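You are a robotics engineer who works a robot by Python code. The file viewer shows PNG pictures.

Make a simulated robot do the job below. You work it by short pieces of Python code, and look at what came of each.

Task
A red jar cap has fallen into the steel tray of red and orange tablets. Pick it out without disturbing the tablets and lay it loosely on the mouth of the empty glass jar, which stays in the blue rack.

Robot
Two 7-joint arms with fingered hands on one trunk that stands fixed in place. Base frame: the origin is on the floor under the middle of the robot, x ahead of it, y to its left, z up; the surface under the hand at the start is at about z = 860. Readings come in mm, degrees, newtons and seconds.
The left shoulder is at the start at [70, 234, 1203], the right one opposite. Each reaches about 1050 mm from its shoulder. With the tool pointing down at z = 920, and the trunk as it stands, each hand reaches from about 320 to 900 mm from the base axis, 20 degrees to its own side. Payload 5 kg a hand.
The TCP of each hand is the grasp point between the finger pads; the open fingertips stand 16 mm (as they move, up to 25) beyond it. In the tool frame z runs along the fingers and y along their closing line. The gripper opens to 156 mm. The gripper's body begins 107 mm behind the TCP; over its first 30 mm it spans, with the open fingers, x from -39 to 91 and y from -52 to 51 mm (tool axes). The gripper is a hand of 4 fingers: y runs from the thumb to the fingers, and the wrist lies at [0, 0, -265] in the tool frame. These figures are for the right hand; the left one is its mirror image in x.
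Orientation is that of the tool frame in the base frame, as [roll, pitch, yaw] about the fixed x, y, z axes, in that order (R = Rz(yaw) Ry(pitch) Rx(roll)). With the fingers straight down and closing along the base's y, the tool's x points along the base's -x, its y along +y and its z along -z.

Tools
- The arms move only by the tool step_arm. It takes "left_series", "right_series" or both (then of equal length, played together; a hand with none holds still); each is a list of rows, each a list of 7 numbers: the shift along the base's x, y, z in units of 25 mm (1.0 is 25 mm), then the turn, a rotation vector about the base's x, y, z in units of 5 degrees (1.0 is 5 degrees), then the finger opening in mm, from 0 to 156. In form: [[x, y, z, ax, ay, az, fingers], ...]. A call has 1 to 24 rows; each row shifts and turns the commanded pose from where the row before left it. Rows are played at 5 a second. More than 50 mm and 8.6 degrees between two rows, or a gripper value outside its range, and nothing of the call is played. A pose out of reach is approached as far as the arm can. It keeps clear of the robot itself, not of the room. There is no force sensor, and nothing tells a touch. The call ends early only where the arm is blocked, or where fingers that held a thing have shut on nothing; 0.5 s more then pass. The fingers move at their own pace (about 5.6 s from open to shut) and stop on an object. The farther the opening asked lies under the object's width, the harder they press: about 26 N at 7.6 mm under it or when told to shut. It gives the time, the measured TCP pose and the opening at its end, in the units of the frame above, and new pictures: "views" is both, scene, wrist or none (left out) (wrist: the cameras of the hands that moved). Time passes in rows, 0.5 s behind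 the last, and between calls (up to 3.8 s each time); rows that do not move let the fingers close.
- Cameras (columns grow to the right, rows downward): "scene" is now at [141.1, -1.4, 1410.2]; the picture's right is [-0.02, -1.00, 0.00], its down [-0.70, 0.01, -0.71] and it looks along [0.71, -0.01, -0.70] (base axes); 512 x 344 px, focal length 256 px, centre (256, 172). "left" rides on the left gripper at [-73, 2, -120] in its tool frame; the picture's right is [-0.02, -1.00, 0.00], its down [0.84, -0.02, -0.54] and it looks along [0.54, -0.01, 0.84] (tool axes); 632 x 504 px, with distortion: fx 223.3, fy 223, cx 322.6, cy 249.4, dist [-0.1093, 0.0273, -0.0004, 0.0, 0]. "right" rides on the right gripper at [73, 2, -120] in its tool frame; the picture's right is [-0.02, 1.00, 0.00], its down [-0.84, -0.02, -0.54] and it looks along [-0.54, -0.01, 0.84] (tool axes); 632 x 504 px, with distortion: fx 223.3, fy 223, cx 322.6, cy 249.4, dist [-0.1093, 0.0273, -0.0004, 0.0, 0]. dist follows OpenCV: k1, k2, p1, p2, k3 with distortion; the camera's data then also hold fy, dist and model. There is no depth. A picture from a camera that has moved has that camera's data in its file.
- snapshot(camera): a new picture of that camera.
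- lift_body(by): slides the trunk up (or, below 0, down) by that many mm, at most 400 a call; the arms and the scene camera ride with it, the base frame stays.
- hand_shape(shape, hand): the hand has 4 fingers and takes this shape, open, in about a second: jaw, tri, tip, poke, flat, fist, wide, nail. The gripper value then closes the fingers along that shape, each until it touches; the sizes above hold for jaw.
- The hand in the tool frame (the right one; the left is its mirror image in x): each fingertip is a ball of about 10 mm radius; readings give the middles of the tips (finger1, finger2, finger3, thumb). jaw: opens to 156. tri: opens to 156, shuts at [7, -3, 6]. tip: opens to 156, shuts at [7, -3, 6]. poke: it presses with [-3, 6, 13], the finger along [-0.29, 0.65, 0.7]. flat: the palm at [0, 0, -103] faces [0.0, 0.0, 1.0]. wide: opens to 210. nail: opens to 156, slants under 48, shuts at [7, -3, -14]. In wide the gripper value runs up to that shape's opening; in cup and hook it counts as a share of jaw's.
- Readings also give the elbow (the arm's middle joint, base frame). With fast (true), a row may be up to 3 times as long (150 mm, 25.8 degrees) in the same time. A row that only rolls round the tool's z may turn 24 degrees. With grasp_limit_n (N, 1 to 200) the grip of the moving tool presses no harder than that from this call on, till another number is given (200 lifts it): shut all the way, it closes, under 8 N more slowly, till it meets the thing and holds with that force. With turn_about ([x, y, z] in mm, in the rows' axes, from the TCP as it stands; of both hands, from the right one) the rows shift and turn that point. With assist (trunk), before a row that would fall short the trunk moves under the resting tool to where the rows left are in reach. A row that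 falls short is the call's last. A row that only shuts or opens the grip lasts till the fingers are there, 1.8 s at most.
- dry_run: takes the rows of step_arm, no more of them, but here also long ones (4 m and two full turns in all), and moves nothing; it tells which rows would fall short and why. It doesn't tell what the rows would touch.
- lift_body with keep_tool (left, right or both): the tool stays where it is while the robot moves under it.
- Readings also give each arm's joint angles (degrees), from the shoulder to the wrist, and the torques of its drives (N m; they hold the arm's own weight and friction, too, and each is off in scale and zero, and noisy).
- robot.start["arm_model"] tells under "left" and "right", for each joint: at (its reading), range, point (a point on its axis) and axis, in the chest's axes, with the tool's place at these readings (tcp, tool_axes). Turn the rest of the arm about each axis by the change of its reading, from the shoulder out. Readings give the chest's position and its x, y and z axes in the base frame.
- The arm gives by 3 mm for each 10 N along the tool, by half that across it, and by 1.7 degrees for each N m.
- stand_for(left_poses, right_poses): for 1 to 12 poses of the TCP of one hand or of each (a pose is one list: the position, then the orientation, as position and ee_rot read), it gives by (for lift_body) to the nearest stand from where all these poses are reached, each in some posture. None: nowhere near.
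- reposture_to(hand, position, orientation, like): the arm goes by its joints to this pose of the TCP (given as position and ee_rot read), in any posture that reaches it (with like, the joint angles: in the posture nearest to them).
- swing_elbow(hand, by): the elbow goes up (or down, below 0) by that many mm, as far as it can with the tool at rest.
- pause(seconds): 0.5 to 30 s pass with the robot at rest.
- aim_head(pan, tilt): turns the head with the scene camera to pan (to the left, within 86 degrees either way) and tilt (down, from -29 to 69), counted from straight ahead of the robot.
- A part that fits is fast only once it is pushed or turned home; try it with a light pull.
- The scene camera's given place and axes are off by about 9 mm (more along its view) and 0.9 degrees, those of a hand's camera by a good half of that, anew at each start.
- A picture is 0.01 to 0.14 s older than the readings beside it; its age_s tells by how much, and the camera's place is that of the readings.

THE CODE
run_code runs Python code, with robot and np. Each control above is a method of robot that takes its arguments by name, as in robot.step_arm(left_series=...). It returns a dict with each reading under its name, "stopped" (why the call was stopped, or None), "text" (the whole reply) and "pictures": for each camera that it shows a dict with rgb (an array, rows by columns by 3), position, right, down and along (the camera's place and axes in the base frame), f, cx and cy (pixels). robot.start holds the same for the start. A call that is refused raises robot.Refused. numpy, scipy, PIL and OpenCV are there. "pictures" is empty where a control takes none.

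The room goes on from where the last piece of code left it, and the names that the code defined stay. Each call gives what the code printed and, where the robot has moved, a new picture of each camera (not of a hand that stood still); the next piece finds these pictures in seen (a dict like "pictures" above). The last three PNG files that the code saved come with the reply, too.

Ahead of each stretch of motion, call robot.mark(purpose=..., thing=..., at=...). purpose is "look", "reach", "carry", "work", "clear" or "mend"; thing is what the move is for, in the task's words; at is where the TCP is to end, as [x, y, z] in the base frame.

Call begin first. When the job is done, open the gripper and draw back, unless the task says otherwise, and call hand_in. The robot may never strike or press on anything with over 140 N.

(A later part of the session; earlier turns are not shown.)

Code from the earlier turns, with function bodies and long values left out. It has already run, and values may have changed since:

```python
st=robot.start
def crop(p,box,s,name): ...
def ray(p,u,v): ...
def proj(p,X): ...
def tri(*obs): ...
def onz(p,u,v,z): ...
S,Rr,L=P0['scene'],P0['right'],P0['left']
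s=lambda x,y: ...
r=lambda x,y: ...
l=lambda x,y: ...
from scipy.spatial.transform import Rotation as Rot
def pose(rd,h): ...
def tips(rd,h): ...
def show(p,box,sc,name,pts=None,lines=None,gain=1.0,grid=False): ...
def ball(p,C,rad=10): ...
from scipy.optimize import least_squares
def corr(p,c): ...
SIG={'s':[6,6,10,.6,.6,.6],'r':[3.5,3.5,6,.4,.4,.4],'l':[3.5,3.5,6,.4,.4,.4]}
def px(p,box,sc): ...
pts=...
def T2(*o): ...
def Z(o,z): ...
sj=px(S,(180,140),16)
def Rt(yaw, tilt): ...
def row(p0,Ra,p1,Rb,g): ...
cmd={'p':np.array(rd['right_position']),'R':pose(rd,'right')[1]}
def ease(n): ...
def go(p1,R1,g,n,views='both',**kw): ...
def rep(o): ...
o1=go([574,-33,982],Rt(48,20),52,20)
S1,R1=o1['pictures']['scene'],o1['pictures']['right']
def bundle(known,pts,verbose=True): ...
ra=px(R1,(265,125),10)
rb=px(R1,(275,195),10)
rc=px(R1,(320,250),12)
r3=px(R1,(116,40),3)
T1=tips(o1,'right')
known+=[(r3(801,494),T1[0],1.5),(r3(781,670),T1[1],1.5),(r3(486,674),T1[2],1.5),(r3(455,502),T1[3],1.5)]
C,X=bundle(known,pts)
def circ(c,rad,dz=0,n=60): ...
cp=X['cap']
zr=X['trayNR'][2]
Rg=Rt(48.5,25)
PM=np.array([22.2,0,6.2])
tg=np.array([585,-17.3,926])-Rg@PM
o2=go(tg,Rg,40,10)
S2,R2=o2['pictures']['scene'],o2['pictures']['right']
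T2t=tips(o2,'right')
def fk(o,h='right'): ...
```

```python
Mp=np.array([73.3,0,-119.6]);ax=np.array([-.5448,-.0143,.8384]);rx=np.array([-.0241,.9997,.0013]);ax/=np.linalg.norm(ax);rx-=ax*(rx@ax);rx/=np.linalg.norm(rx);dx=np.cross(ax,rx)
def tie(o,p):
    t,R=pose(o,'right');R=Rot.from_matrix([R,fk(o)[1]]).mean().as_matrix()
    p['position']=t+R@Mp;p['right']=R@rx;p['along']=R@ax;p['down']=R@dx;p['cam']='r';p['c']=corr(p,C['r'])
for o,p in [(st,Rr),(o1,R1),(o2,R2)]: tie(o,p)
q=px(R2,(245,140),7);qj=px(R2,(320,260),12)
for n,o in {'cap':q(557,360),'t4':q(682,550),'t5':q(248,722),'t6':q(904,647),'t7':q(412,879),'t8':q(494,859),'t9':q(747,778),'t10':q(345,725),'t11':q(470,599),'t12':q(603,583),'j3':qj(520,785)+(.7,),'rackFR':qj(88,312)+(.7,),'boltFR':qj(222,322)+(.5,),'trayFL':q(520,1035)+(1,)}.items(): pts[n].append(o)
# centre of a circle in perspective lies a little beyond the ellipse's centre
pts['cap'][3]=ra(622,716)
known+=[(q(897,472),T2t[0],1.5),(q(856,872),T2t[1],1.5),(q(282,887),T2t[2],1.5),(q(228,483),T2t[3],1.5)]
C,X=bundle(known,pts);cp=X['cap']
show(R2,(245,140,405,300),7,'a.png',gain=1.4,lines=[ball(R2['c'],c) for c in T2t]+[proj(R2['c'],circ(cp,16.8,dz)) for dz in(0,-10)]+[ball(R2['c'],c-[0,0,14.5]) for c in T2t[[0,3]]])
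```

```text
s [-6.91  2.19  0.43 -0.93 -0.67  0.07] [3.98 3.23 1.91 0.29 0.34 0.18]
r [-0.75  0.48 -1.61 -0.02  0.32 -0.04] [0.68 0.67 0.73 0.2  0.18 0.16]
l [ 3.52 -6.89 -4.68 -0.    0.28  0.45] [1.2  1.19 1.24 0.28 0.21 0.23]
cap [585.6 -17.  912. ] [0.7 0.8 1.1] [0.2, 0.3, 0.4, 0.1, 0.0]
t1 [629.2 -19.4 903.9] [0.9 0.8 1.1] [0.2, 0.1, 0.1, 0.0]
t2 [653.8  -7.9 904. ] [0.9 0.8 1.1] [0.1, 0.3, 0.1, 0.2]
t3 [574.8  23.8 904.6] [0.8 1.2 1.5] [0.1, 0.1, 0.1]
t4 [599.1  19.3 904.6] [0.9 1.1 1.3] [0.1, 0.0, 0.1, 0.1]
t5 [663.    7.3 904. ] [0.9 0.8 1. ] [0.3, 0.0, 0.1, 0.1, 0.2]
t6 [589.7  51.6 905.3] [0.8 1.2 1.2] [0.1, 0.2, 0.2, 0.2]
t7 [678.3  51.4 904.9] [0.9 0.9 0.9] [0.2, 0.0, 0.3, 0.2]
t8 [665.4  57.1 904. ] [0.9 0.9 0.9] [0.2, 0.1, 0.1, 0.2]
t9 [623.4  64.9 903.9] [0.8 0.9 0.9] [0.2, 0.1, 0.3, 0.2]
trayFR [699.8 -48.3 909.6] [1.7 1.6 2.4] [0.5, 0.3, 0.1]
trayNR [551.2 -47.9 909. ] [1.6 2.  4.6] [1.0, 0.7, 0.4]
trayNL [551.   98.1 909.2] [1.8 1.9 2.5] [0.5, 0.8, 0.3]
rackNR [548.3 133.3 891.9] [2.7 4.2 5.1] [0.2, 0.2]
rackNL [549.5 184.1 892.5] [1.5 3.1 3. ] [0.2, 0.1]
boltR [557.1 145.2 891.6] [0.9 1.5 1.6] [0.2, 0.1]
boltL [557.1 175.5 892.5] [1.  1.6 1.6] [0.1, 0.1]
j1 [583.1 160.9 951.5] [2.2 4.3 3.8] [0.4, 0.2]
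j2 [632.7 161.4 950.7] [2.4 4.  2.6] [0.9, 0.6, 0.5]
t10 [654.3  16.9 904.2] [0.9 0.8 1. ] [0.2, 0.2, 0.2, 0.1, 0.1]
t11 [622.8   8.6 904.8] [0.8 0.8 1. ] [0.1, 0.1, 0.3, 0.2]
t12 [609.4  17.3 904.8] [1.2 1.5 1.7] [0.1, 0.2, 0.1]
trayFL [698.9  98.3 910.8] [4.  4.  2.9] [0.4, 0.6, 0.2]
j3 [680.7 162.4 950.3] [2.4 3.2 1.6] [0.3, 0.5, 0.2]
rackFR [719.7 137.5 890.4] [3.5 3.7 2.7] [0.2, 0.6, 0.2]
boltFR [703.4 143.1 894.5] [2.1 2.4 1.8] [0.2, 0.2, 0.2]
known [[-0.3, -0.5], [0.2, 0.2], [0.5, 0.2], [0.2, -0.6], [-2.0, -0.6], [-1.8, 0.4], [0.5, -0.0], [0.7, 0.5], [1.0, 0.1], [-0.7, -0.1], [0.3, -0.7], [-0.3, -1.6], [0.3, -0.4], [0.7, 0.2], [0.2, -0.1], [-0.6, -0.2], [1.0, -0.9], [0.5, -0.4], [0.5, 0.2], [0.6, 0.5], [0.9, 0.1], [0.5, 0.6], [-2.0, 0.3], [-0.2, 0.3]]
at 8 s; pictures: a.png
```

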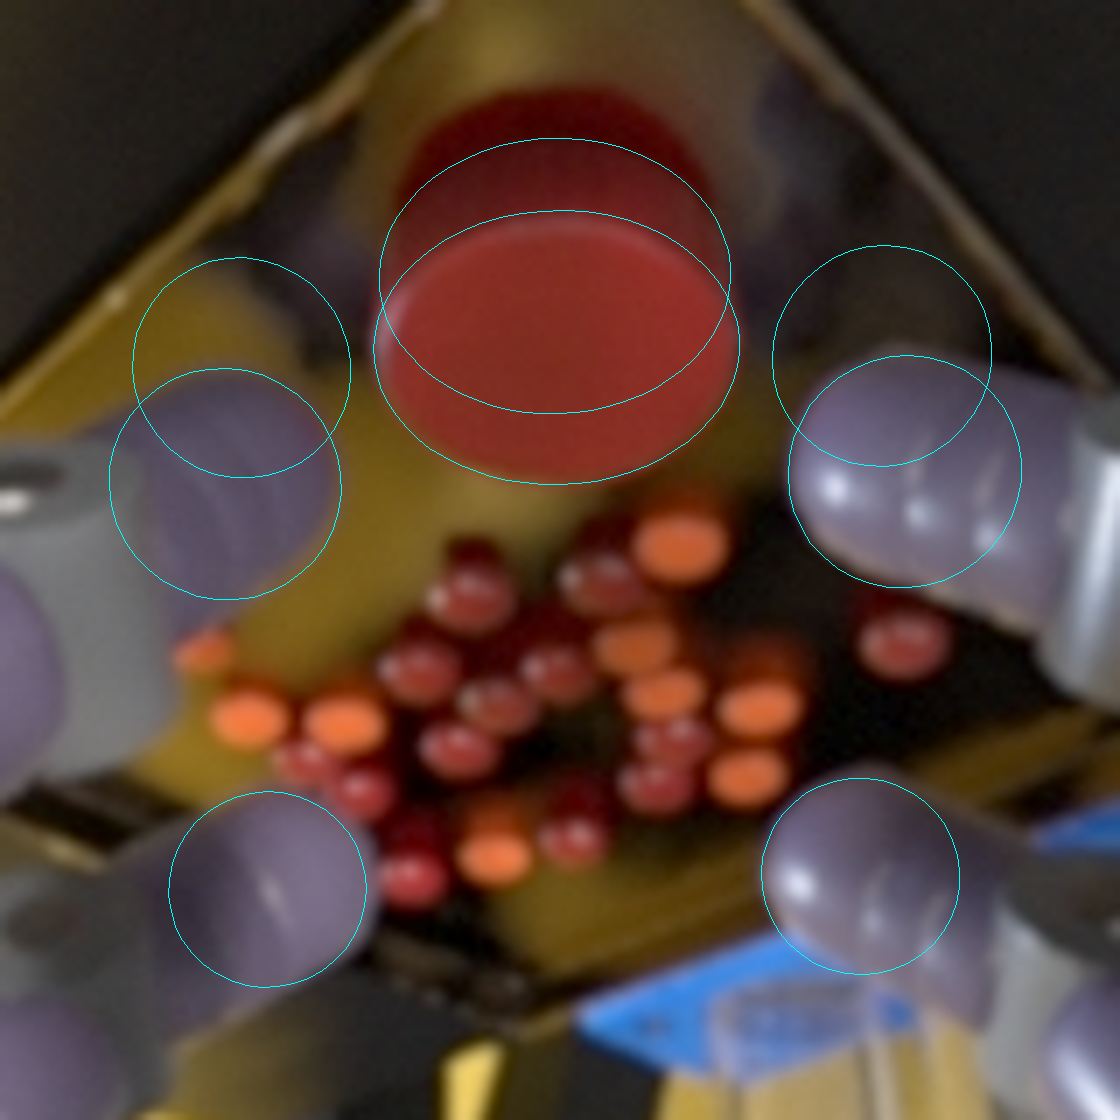

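```python
tg=cmd['p']+[0.4,-0.2,-14.8]
robot.mark(purpose='reach',thing='red jar cap',at=[float(v) for v in tg])
o3=go(tg,Rg,40,5)
def look(o,box=(245,140,405,300),sc=7,name='a.png',extra=()):
    p=o['pictures']['right'];tie(o,p);T=tips(o,'right');print(T.round(1),'mid',((T[0]+T[3])/2).round(1),'cmd',cmd['p'].round(1))
    show(p,box,sc,name,gain=1.4,lines=[proj(p['c'],e) for e in extra],pts=proj(p['c'],np.array(list(X.values()))));return p
R3=look(o3,extra=[circ(cp,16.8,dz) for dz in(0,-10)])
```

```text
stopped None
clock 8.8
left_position [655.2, 300.4, 1155.0]
right_position [596.6, -3.9, 927.2]
right_ee_rot [179.9, 24.6, -131.6]
right_gripper_width 40.8
right_shape tip
right_fingertips [[21.8, 29.9, 5.7], [-21.9, 29.9, 5.6], [-22.4, -30.5, 5.8], [21.8, -29.1, 5.8]]
right_joint angles [73.1, 45.8, -74.7, 105.6, -104.5, 71.7, 99.8]
right_joint torques [16.49, 2.5, 12.43, 2.36, 0.76, -0.42, -0.2]
right_elbow [329.0, -462.3, 1135.8]
chest position [0.7, -1.2, 1203.8]
[[562.6   2.9 913. ]
 [589.   32.6 931.3]
 [634.5  -7.1 931.2]
 [606.8 -36.2 912.8]] mid [584.7 -16.7 912.9] cmd [597.   -4.4 926.2]
at 9 s; pictures: scene, right, a.png
```

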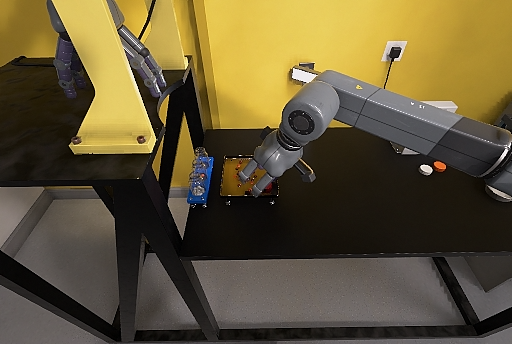

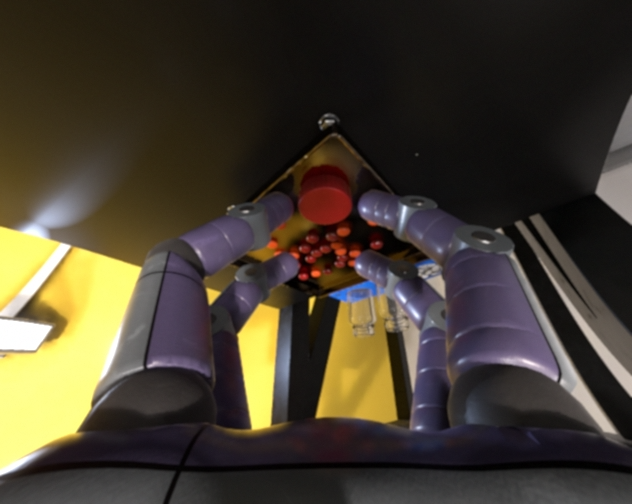

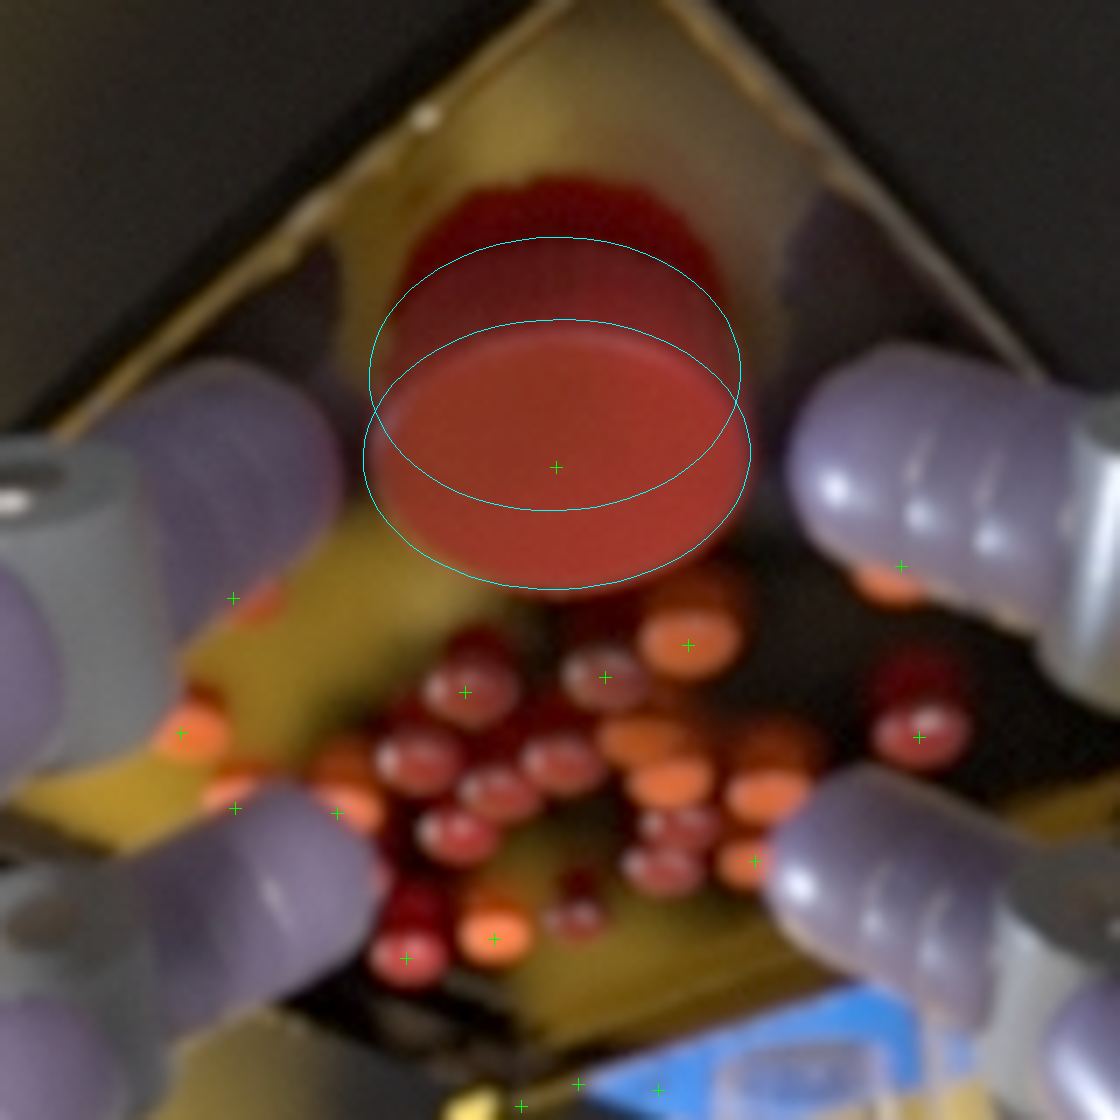

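```python
robot.mark(purpose='reach',thing='red jar cap',at=[float(v) for v in cmd['p']])
o4=go(cmd['p']+[0.3,-0.3,-0.6],Rg,24,8,grasp_limit_n=6)
R4=look(o4,extra=[circ(cp,16.8,dz) for dz in(0,-10)])
```

```text
stopped None
clock 11.2
left_position [655.1, 300.4, 1155.0]
right_position [596.5, -4.0, 927.0]
right_ee_rot [180.0, 24.6, -131.6]
right_gripper_width 26.5
right_shape tip
right_fingertips [[21.8, 25.3, 6.0], [-21.6, 15.3, 3.8], [-21.6, -15.0, 4.1], [21.7, -21.6, 5.9]]
right_joint angles [73.2, 45.7, -74.7, 105.6, -104.5, 71.8, 99.9]
right_joint torques [17.41, 1.79, 11.52, 3.21, 0.78, -0.42, -0.09]
right_elbow [329.0, -462.3, 1135.8]
chest position [0.6, -1.2, 1203.7]
[[ 5.661e+02 -2.000e-01  9.125e+02]
 [ 5.991e+02  2.200e+01  9.325e+02]
 [ 6.219e+02  2.000e+00  9.323e+02]
 [ 6.012e+02 -3.130e+01  9.126e+02]] mid [583.6 -15.7 912.5] cmd [597.3  -4.7 925.6]
at 11 s; pictures: scene, right, a.png
```

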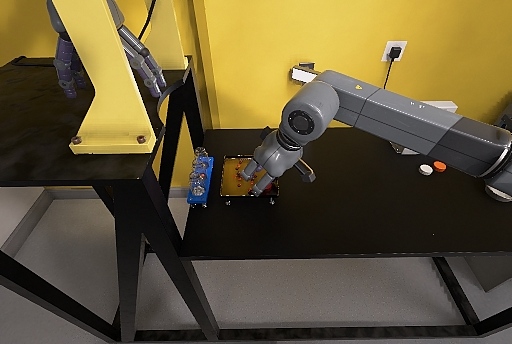

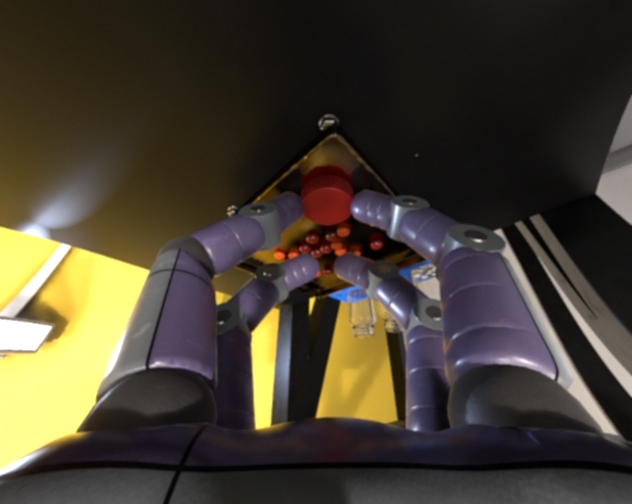

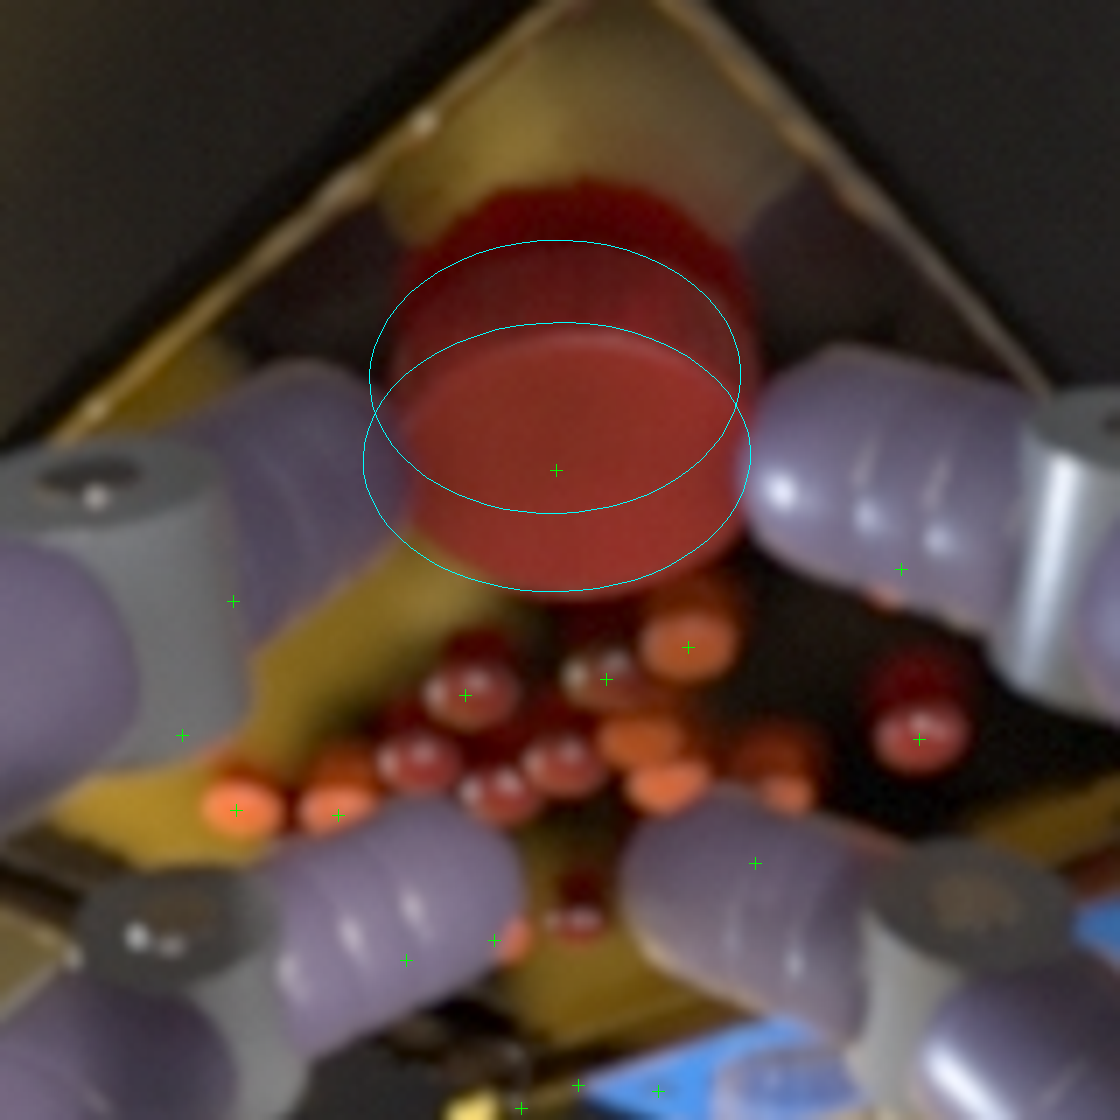

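```python
robot.mark(purpose='carry',thing='red jar cap',at=[float(v) for v in cmd['p']+[0,0,14]])
o5=go(cmd['p']+[0,0,14],Rg,24,4)
R5=look(o5,extra=[circ(cp+[0,0,12.6],16.8,dz) for dz in(0,-10)])
show(R5,(280,150,375,240),11,'b.png',gain=1.8)
show(R4,(280,150,375,240),11,'c.png',gain=1.8)
```

```text
stopped None
clock 12.5
left_position [655.4, 300.3, 1154.9]
right_position [596.8, -4.7, 940.1]
right_ee_rot [179.9, 24.6, -131.6]
right_gripper_width 28.2
right_shape tip
right_fingertips [[21.8, 25.3, 6.0], [-21.7, 18.6, 5.0], [-22.0, -19.0, 5.5], [22.0, -23.2, 5.9]]
right_joint angles [73.9, 45.7, -74.0, 105.7, -103.7, 72.9, 99.9]
right_joint torques [18.51, 1.51, 13.42, 2.68, 1.22, -0.58, -0.09]
right_elbow [329.2, -464.4, 1137.4]
chest position [0.9, -1.2, 1203.7]
[[ 5.664e+02 -9.000e-01  9.256e+02]
 [ 5.974e+02  2.400e+01  9.446e+02]
 [ 6.258e+02 -6.000e-01  9.442e+02]
 [ 6.025e+02 -3.320e+01  9.255e+02]] mid [584.4 -17.  925.6] cmd [597.3  -4.7 939.6]
at 12 s; pictures: scene, right, a.png, b.png, c.png
```

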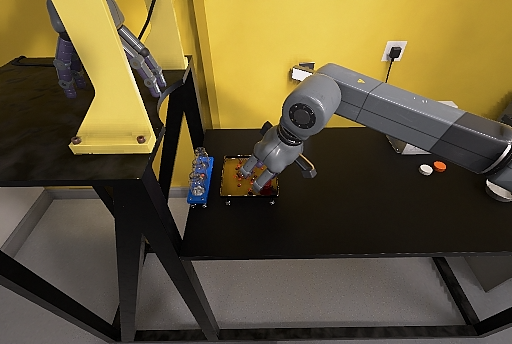

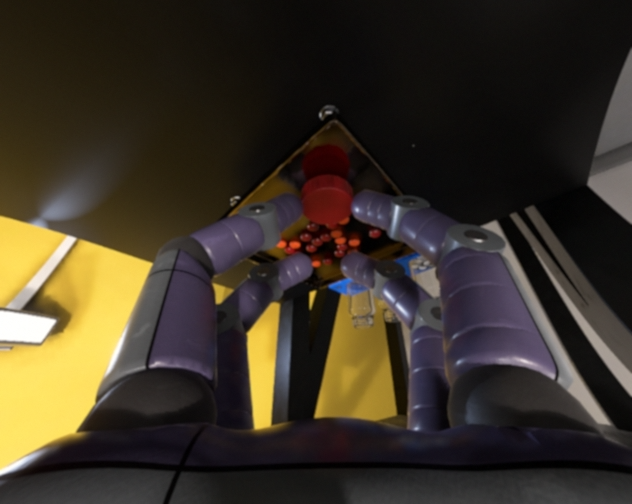

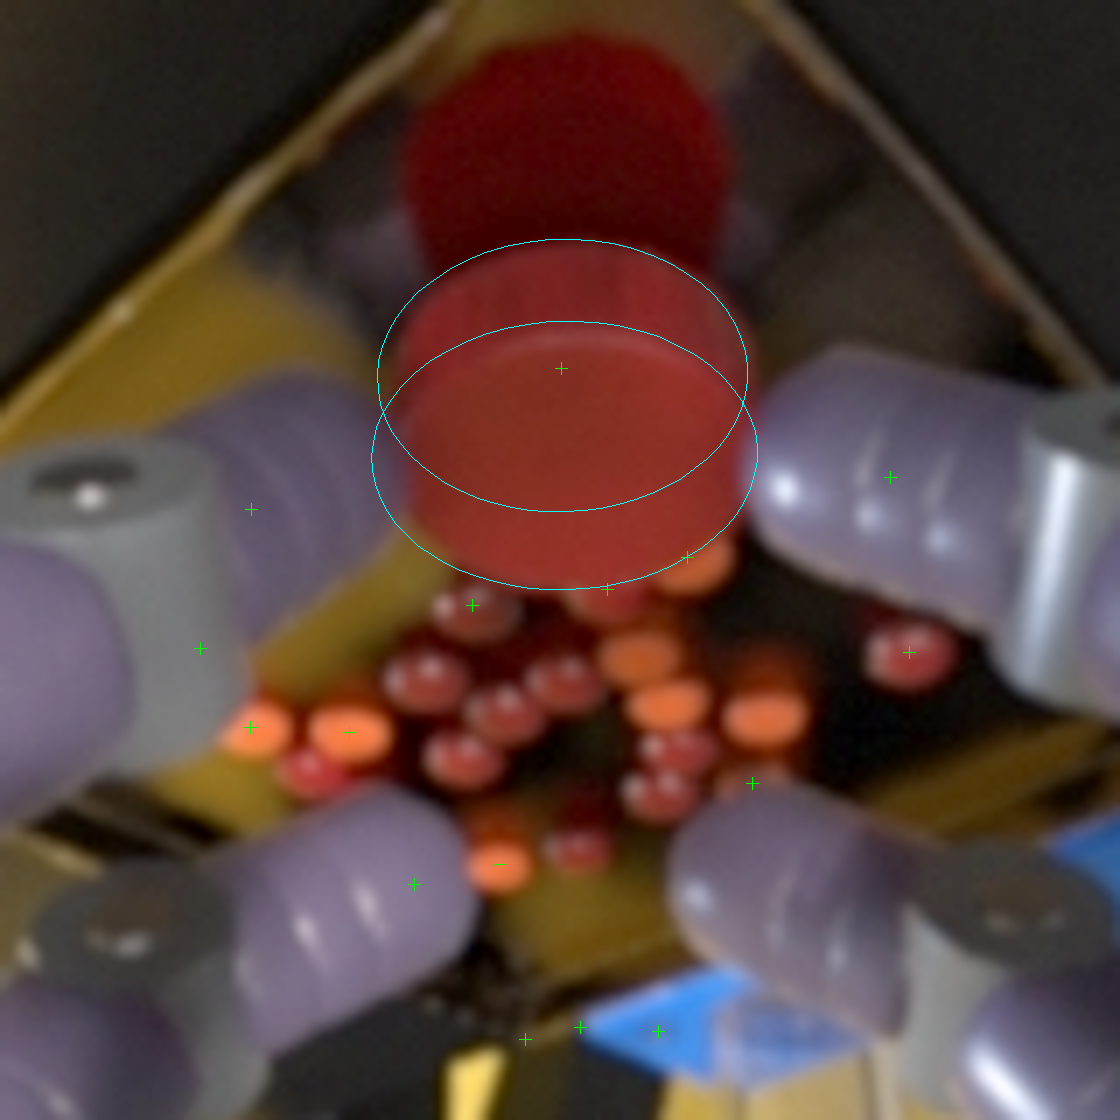

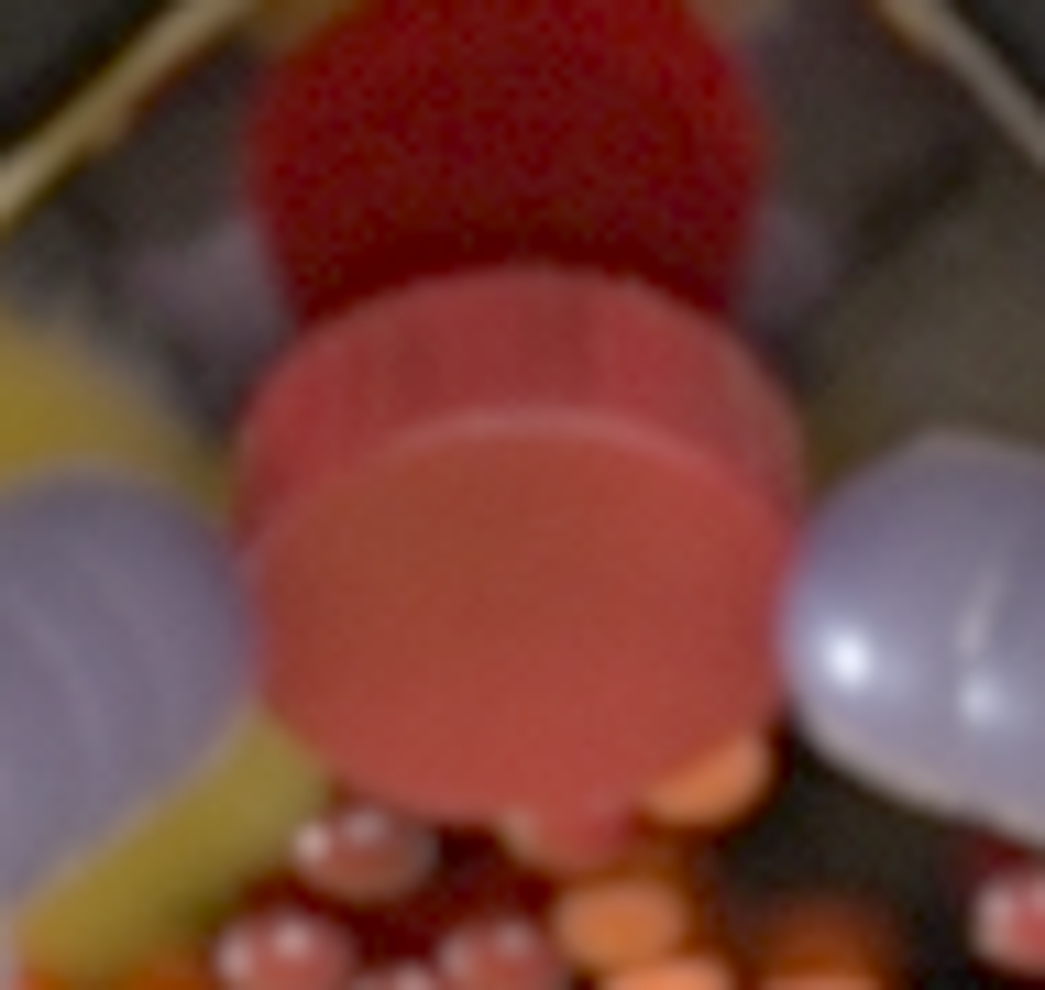

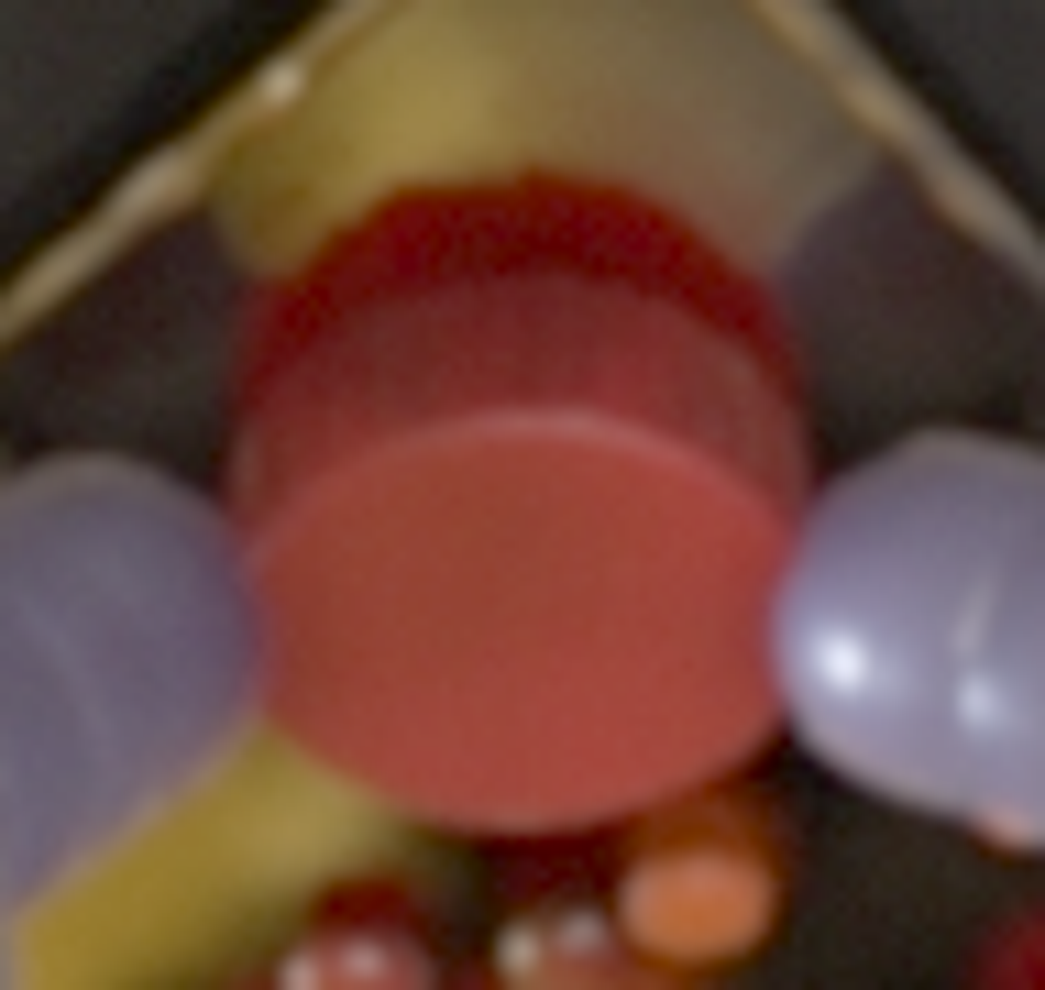

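```python
o6=robot.snapshot(camera='right');print(o6['text'])
R6=o6['pictures']['right']
show(R6,(280,150,375,240),11,'b.png',gain=1.8)
J=X['j3']
show(R1,(335,275,395,330),16,'a.png',lines=[proj(R1['c'],circ(J,14.5,dz)) for dz in(0,-11)]+[proj(R1['c'],circ(J,18.5,-58))])
show(R3,(335,285,395,340),16,'c.png',lines=[proj(R3['c'],circ(J,14.5,dz)) for dz in(0,-11)]+[proj(R3['c'],circ(J,18.5,-58))])
```

```text
taken
at 12 s; pictures: b.png, a.png, c.png
```

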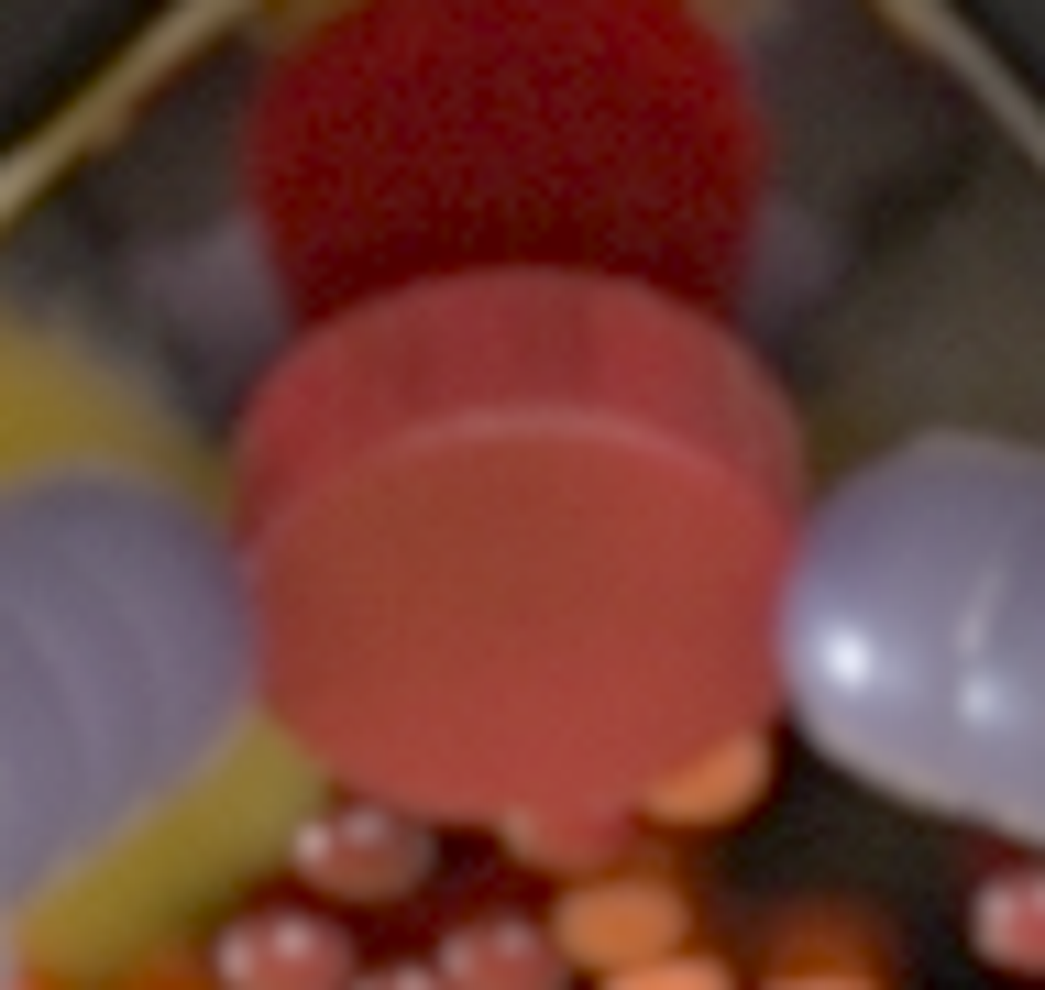

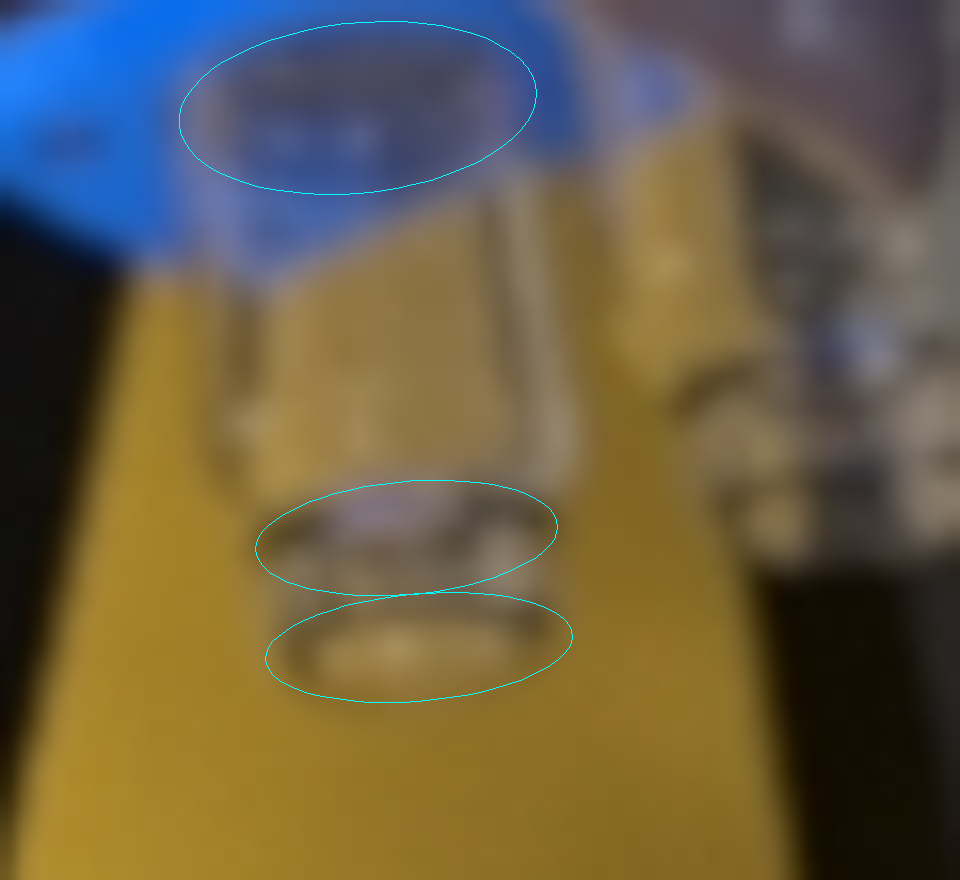

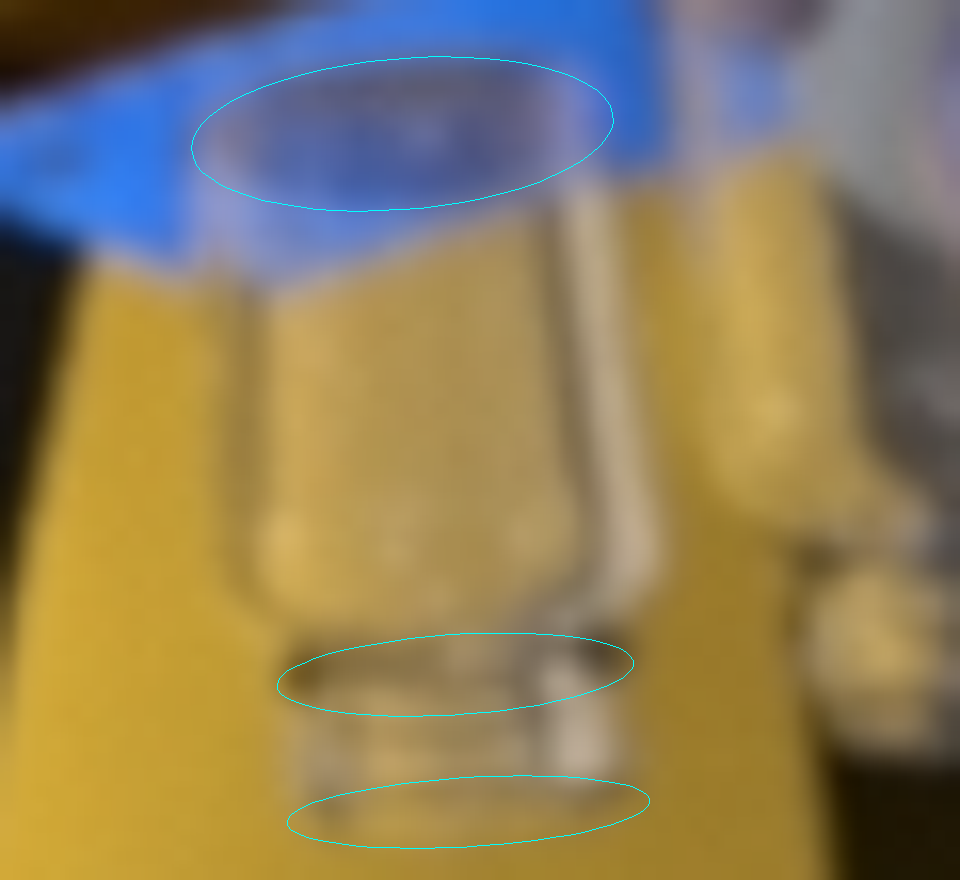

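```python
t5,Rm5=pose(o5,'right')
capT=Rm5.T@(np.array([584.5,-16.2,924.3])-t5);print(capT)
def bez(P,g,n,views='both',**kw):
    P=[cmd['p']]+[np.array(p,float) for p in P]
    def B(t):
        Q=P
        while len(Q)>1: Q=[a*(1-t)+b*t for a,b in zip(Q,Q[1:])]
        return Q[0]
    W=np.array([B(t) for t in ease(n)])
    rows=[[float(x) for x in d/25]+[0,0,0,g] for d in np.diff(W,axis=0)]
    o=robot.step_arm(right_series=rows,views=views,**kw);cmd['p']=P[-1];rep(o);return o
tg=np.array([640,115,968.])-Rm5@capT;print(tg)
robot.mark(purpose='carry',thing='red jar cap',at=[float(v) for v in tg])
o7=bez([cmd['p']+[0,0,40],tg],24,14)
R7=look(o7,extra=[circ(J,14,dz) for dz in(0,-11)])
show(R7,(290,205,370,270),14,'b.png',gain=1.2)
S7=o7['pictures']['scene'];S7['c']=corr(S7,C['s'])
show(S7,(130,30,330,210),6,'c.png',gain=1.5)
```

```text
[21.82146226  1.54987068  7.38929535]
[652.3 126.5 983.8]
stopped None
clock 15.8
left_position [655.4, 300.3, 1154.9]
right_position [651.8, 125.2, 982.7]
right_ee_rot [-180.0, 25.2, -131.6]
right_gripper_width 28.6
right_shape tip
right_fingertips [[21.8, 25.3, 6.0], [-21.7, 18.6, 5.0], [-22.0, -19.0, 5.5], [22.0, -23.2, 5.9]]
right_joint angles [80.7, 22.6, -75.0, 85.3, -104.9, 75.9, 102.5]
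right_joint torques [21.58, 0.03, 13.43, 2.83, 1.04, -0.6, -0.05]
right_elbow [402.2, -337.8, 1156.7]
chest position [0.9, -1.2, 1203.7]
[[621.5 129.2 968. ]
 [652.3 153.8 987.4]
 [680.8 129.2 987.1]
 [657.6  96.8 968. ]] mid [639.5 113.  968. ] cmd [652.3 126.5 983.8]
at 16 s; pictures: scene, right, a.png, b.png, c.png
```

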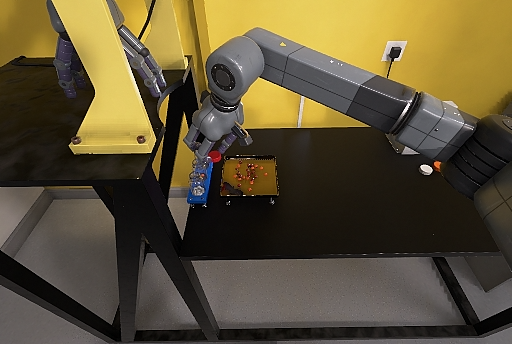

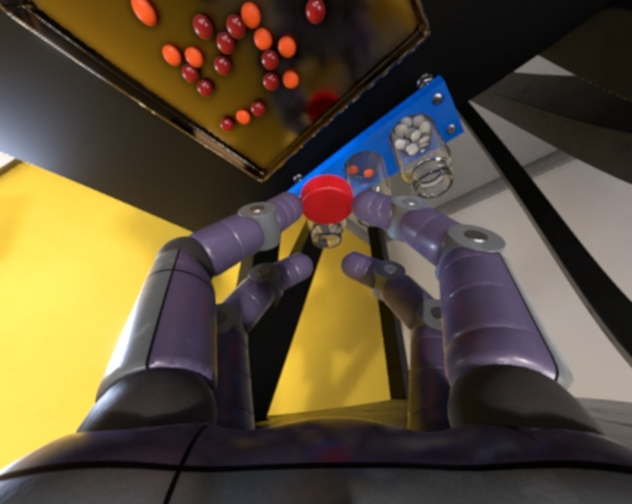

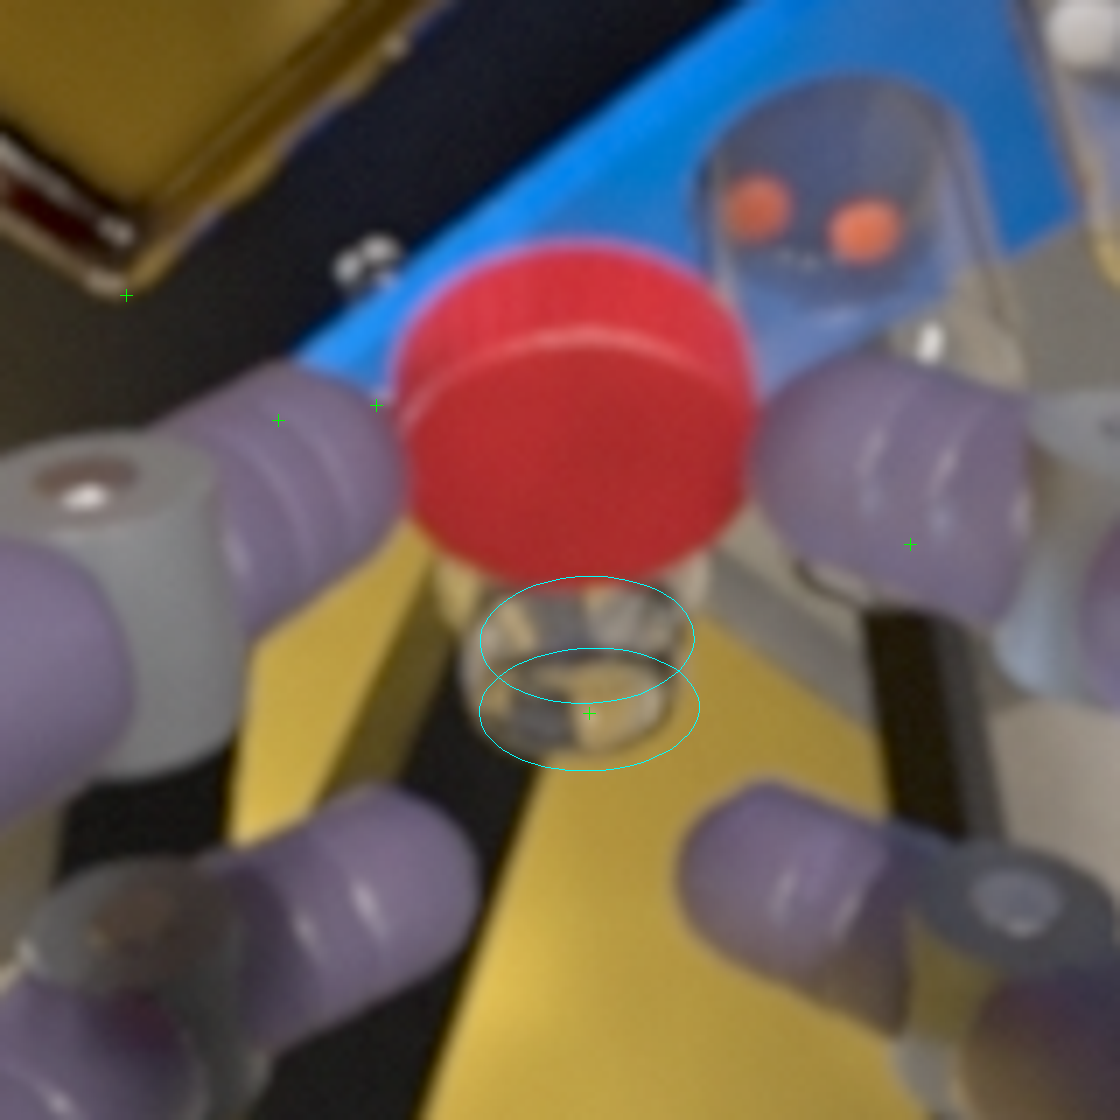

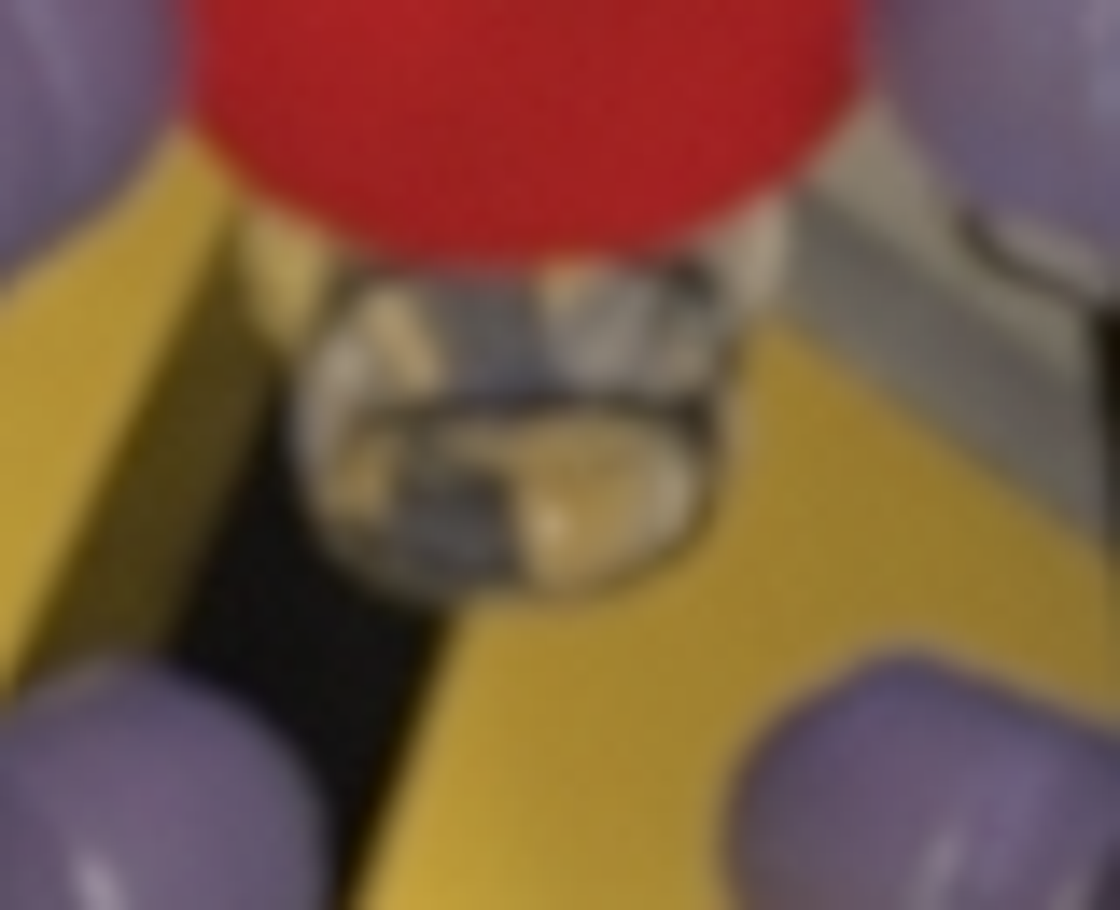

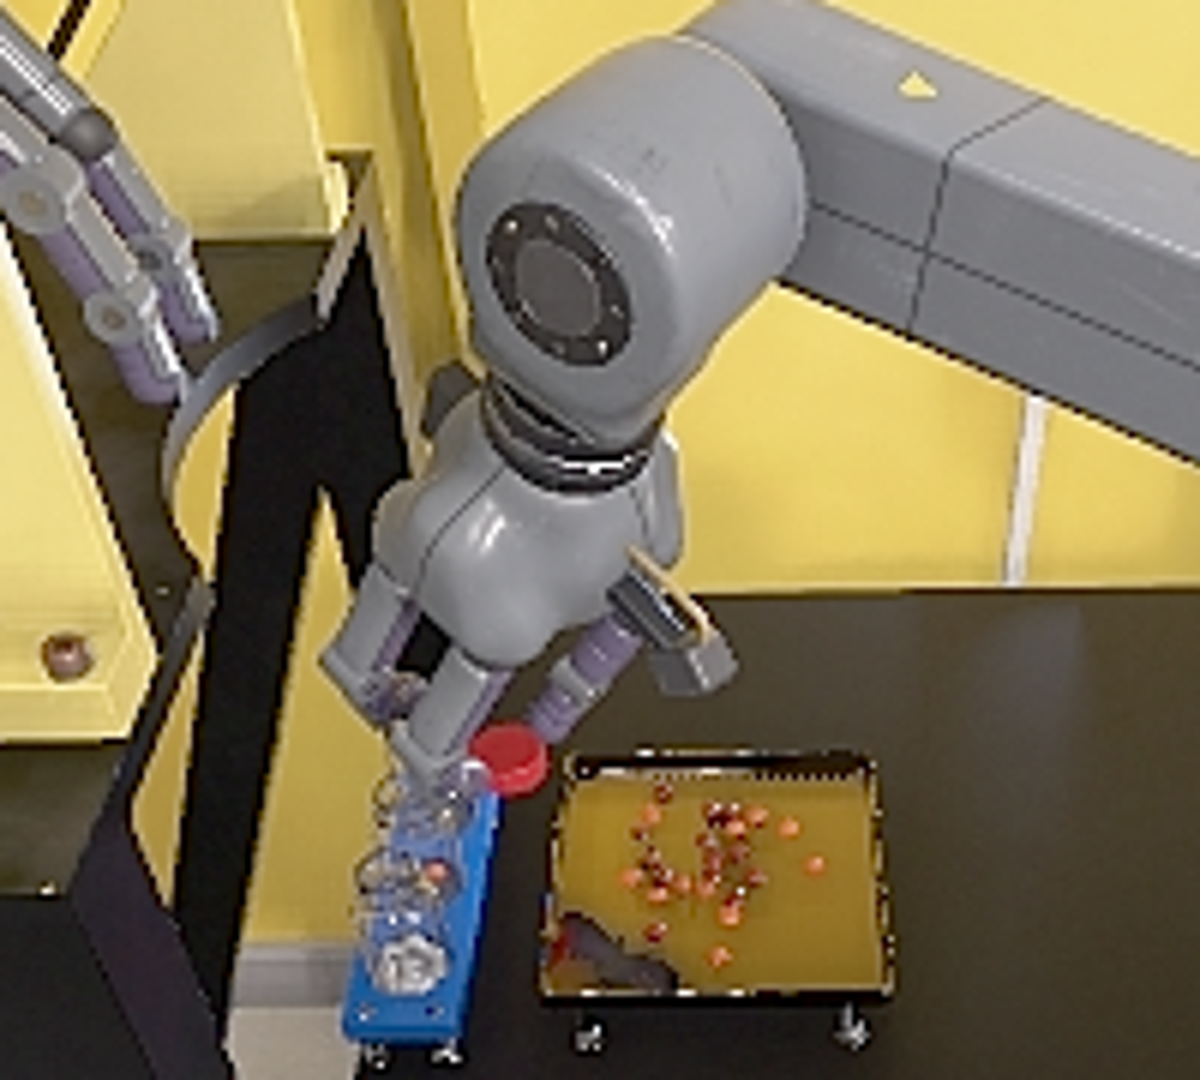

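```python
PX=proj(R7['c'],np.array(list(X.values())))
show(R7,(120,0,340,140),6,'a.png',gain=1.4,pts=PX)
show(R7,(375,65,475,205),8,'b.png',gain=1.2,pts=PX)
show(R7,(295,165,360,260),12,'c.png',gain=1.2)
print(dict(zip(X,PX.round(1).tolist())))
```

```text
{'cap': [-84.5, -996.9], 't1': [98.3, -126.1], 't2': [142.6, 9.2], 't3': [291.5, -135.0], 't4': [248.3, -52.8], 't5': [171.1, 55.0], 't6': [316.3, 8.9], 't7': [226.7, 125.3], 't8': [243.5, 117.6], 't9': [291.7, 79.9], 'trayFR': [-12.9, -4.6], 'trayNR': [-408339.2, -1638916.4], 'trayNL': [430.3, 33.8], 'rackNR': [446.4, 75.1], 'rackNL': [466.0, 131.1], 'boltR': [439.8, 98.0], 'boltL': [453.3, 129.0], 'j1': [438.4, 185.2], 'j2': [374.6, 217.4], 't10': [193.9, 56.5], 't11': [201.0, -19.7], 't12': [232.9, -29.5], 'trayFL': [262.5, 181.8], 'j3': [328.7, 241.4], 'rackFR': [284.3, 199.6], 'boltFR': [298.3, 197.5]}
at 16 s; pictures: a.png, b.png, c.png
```

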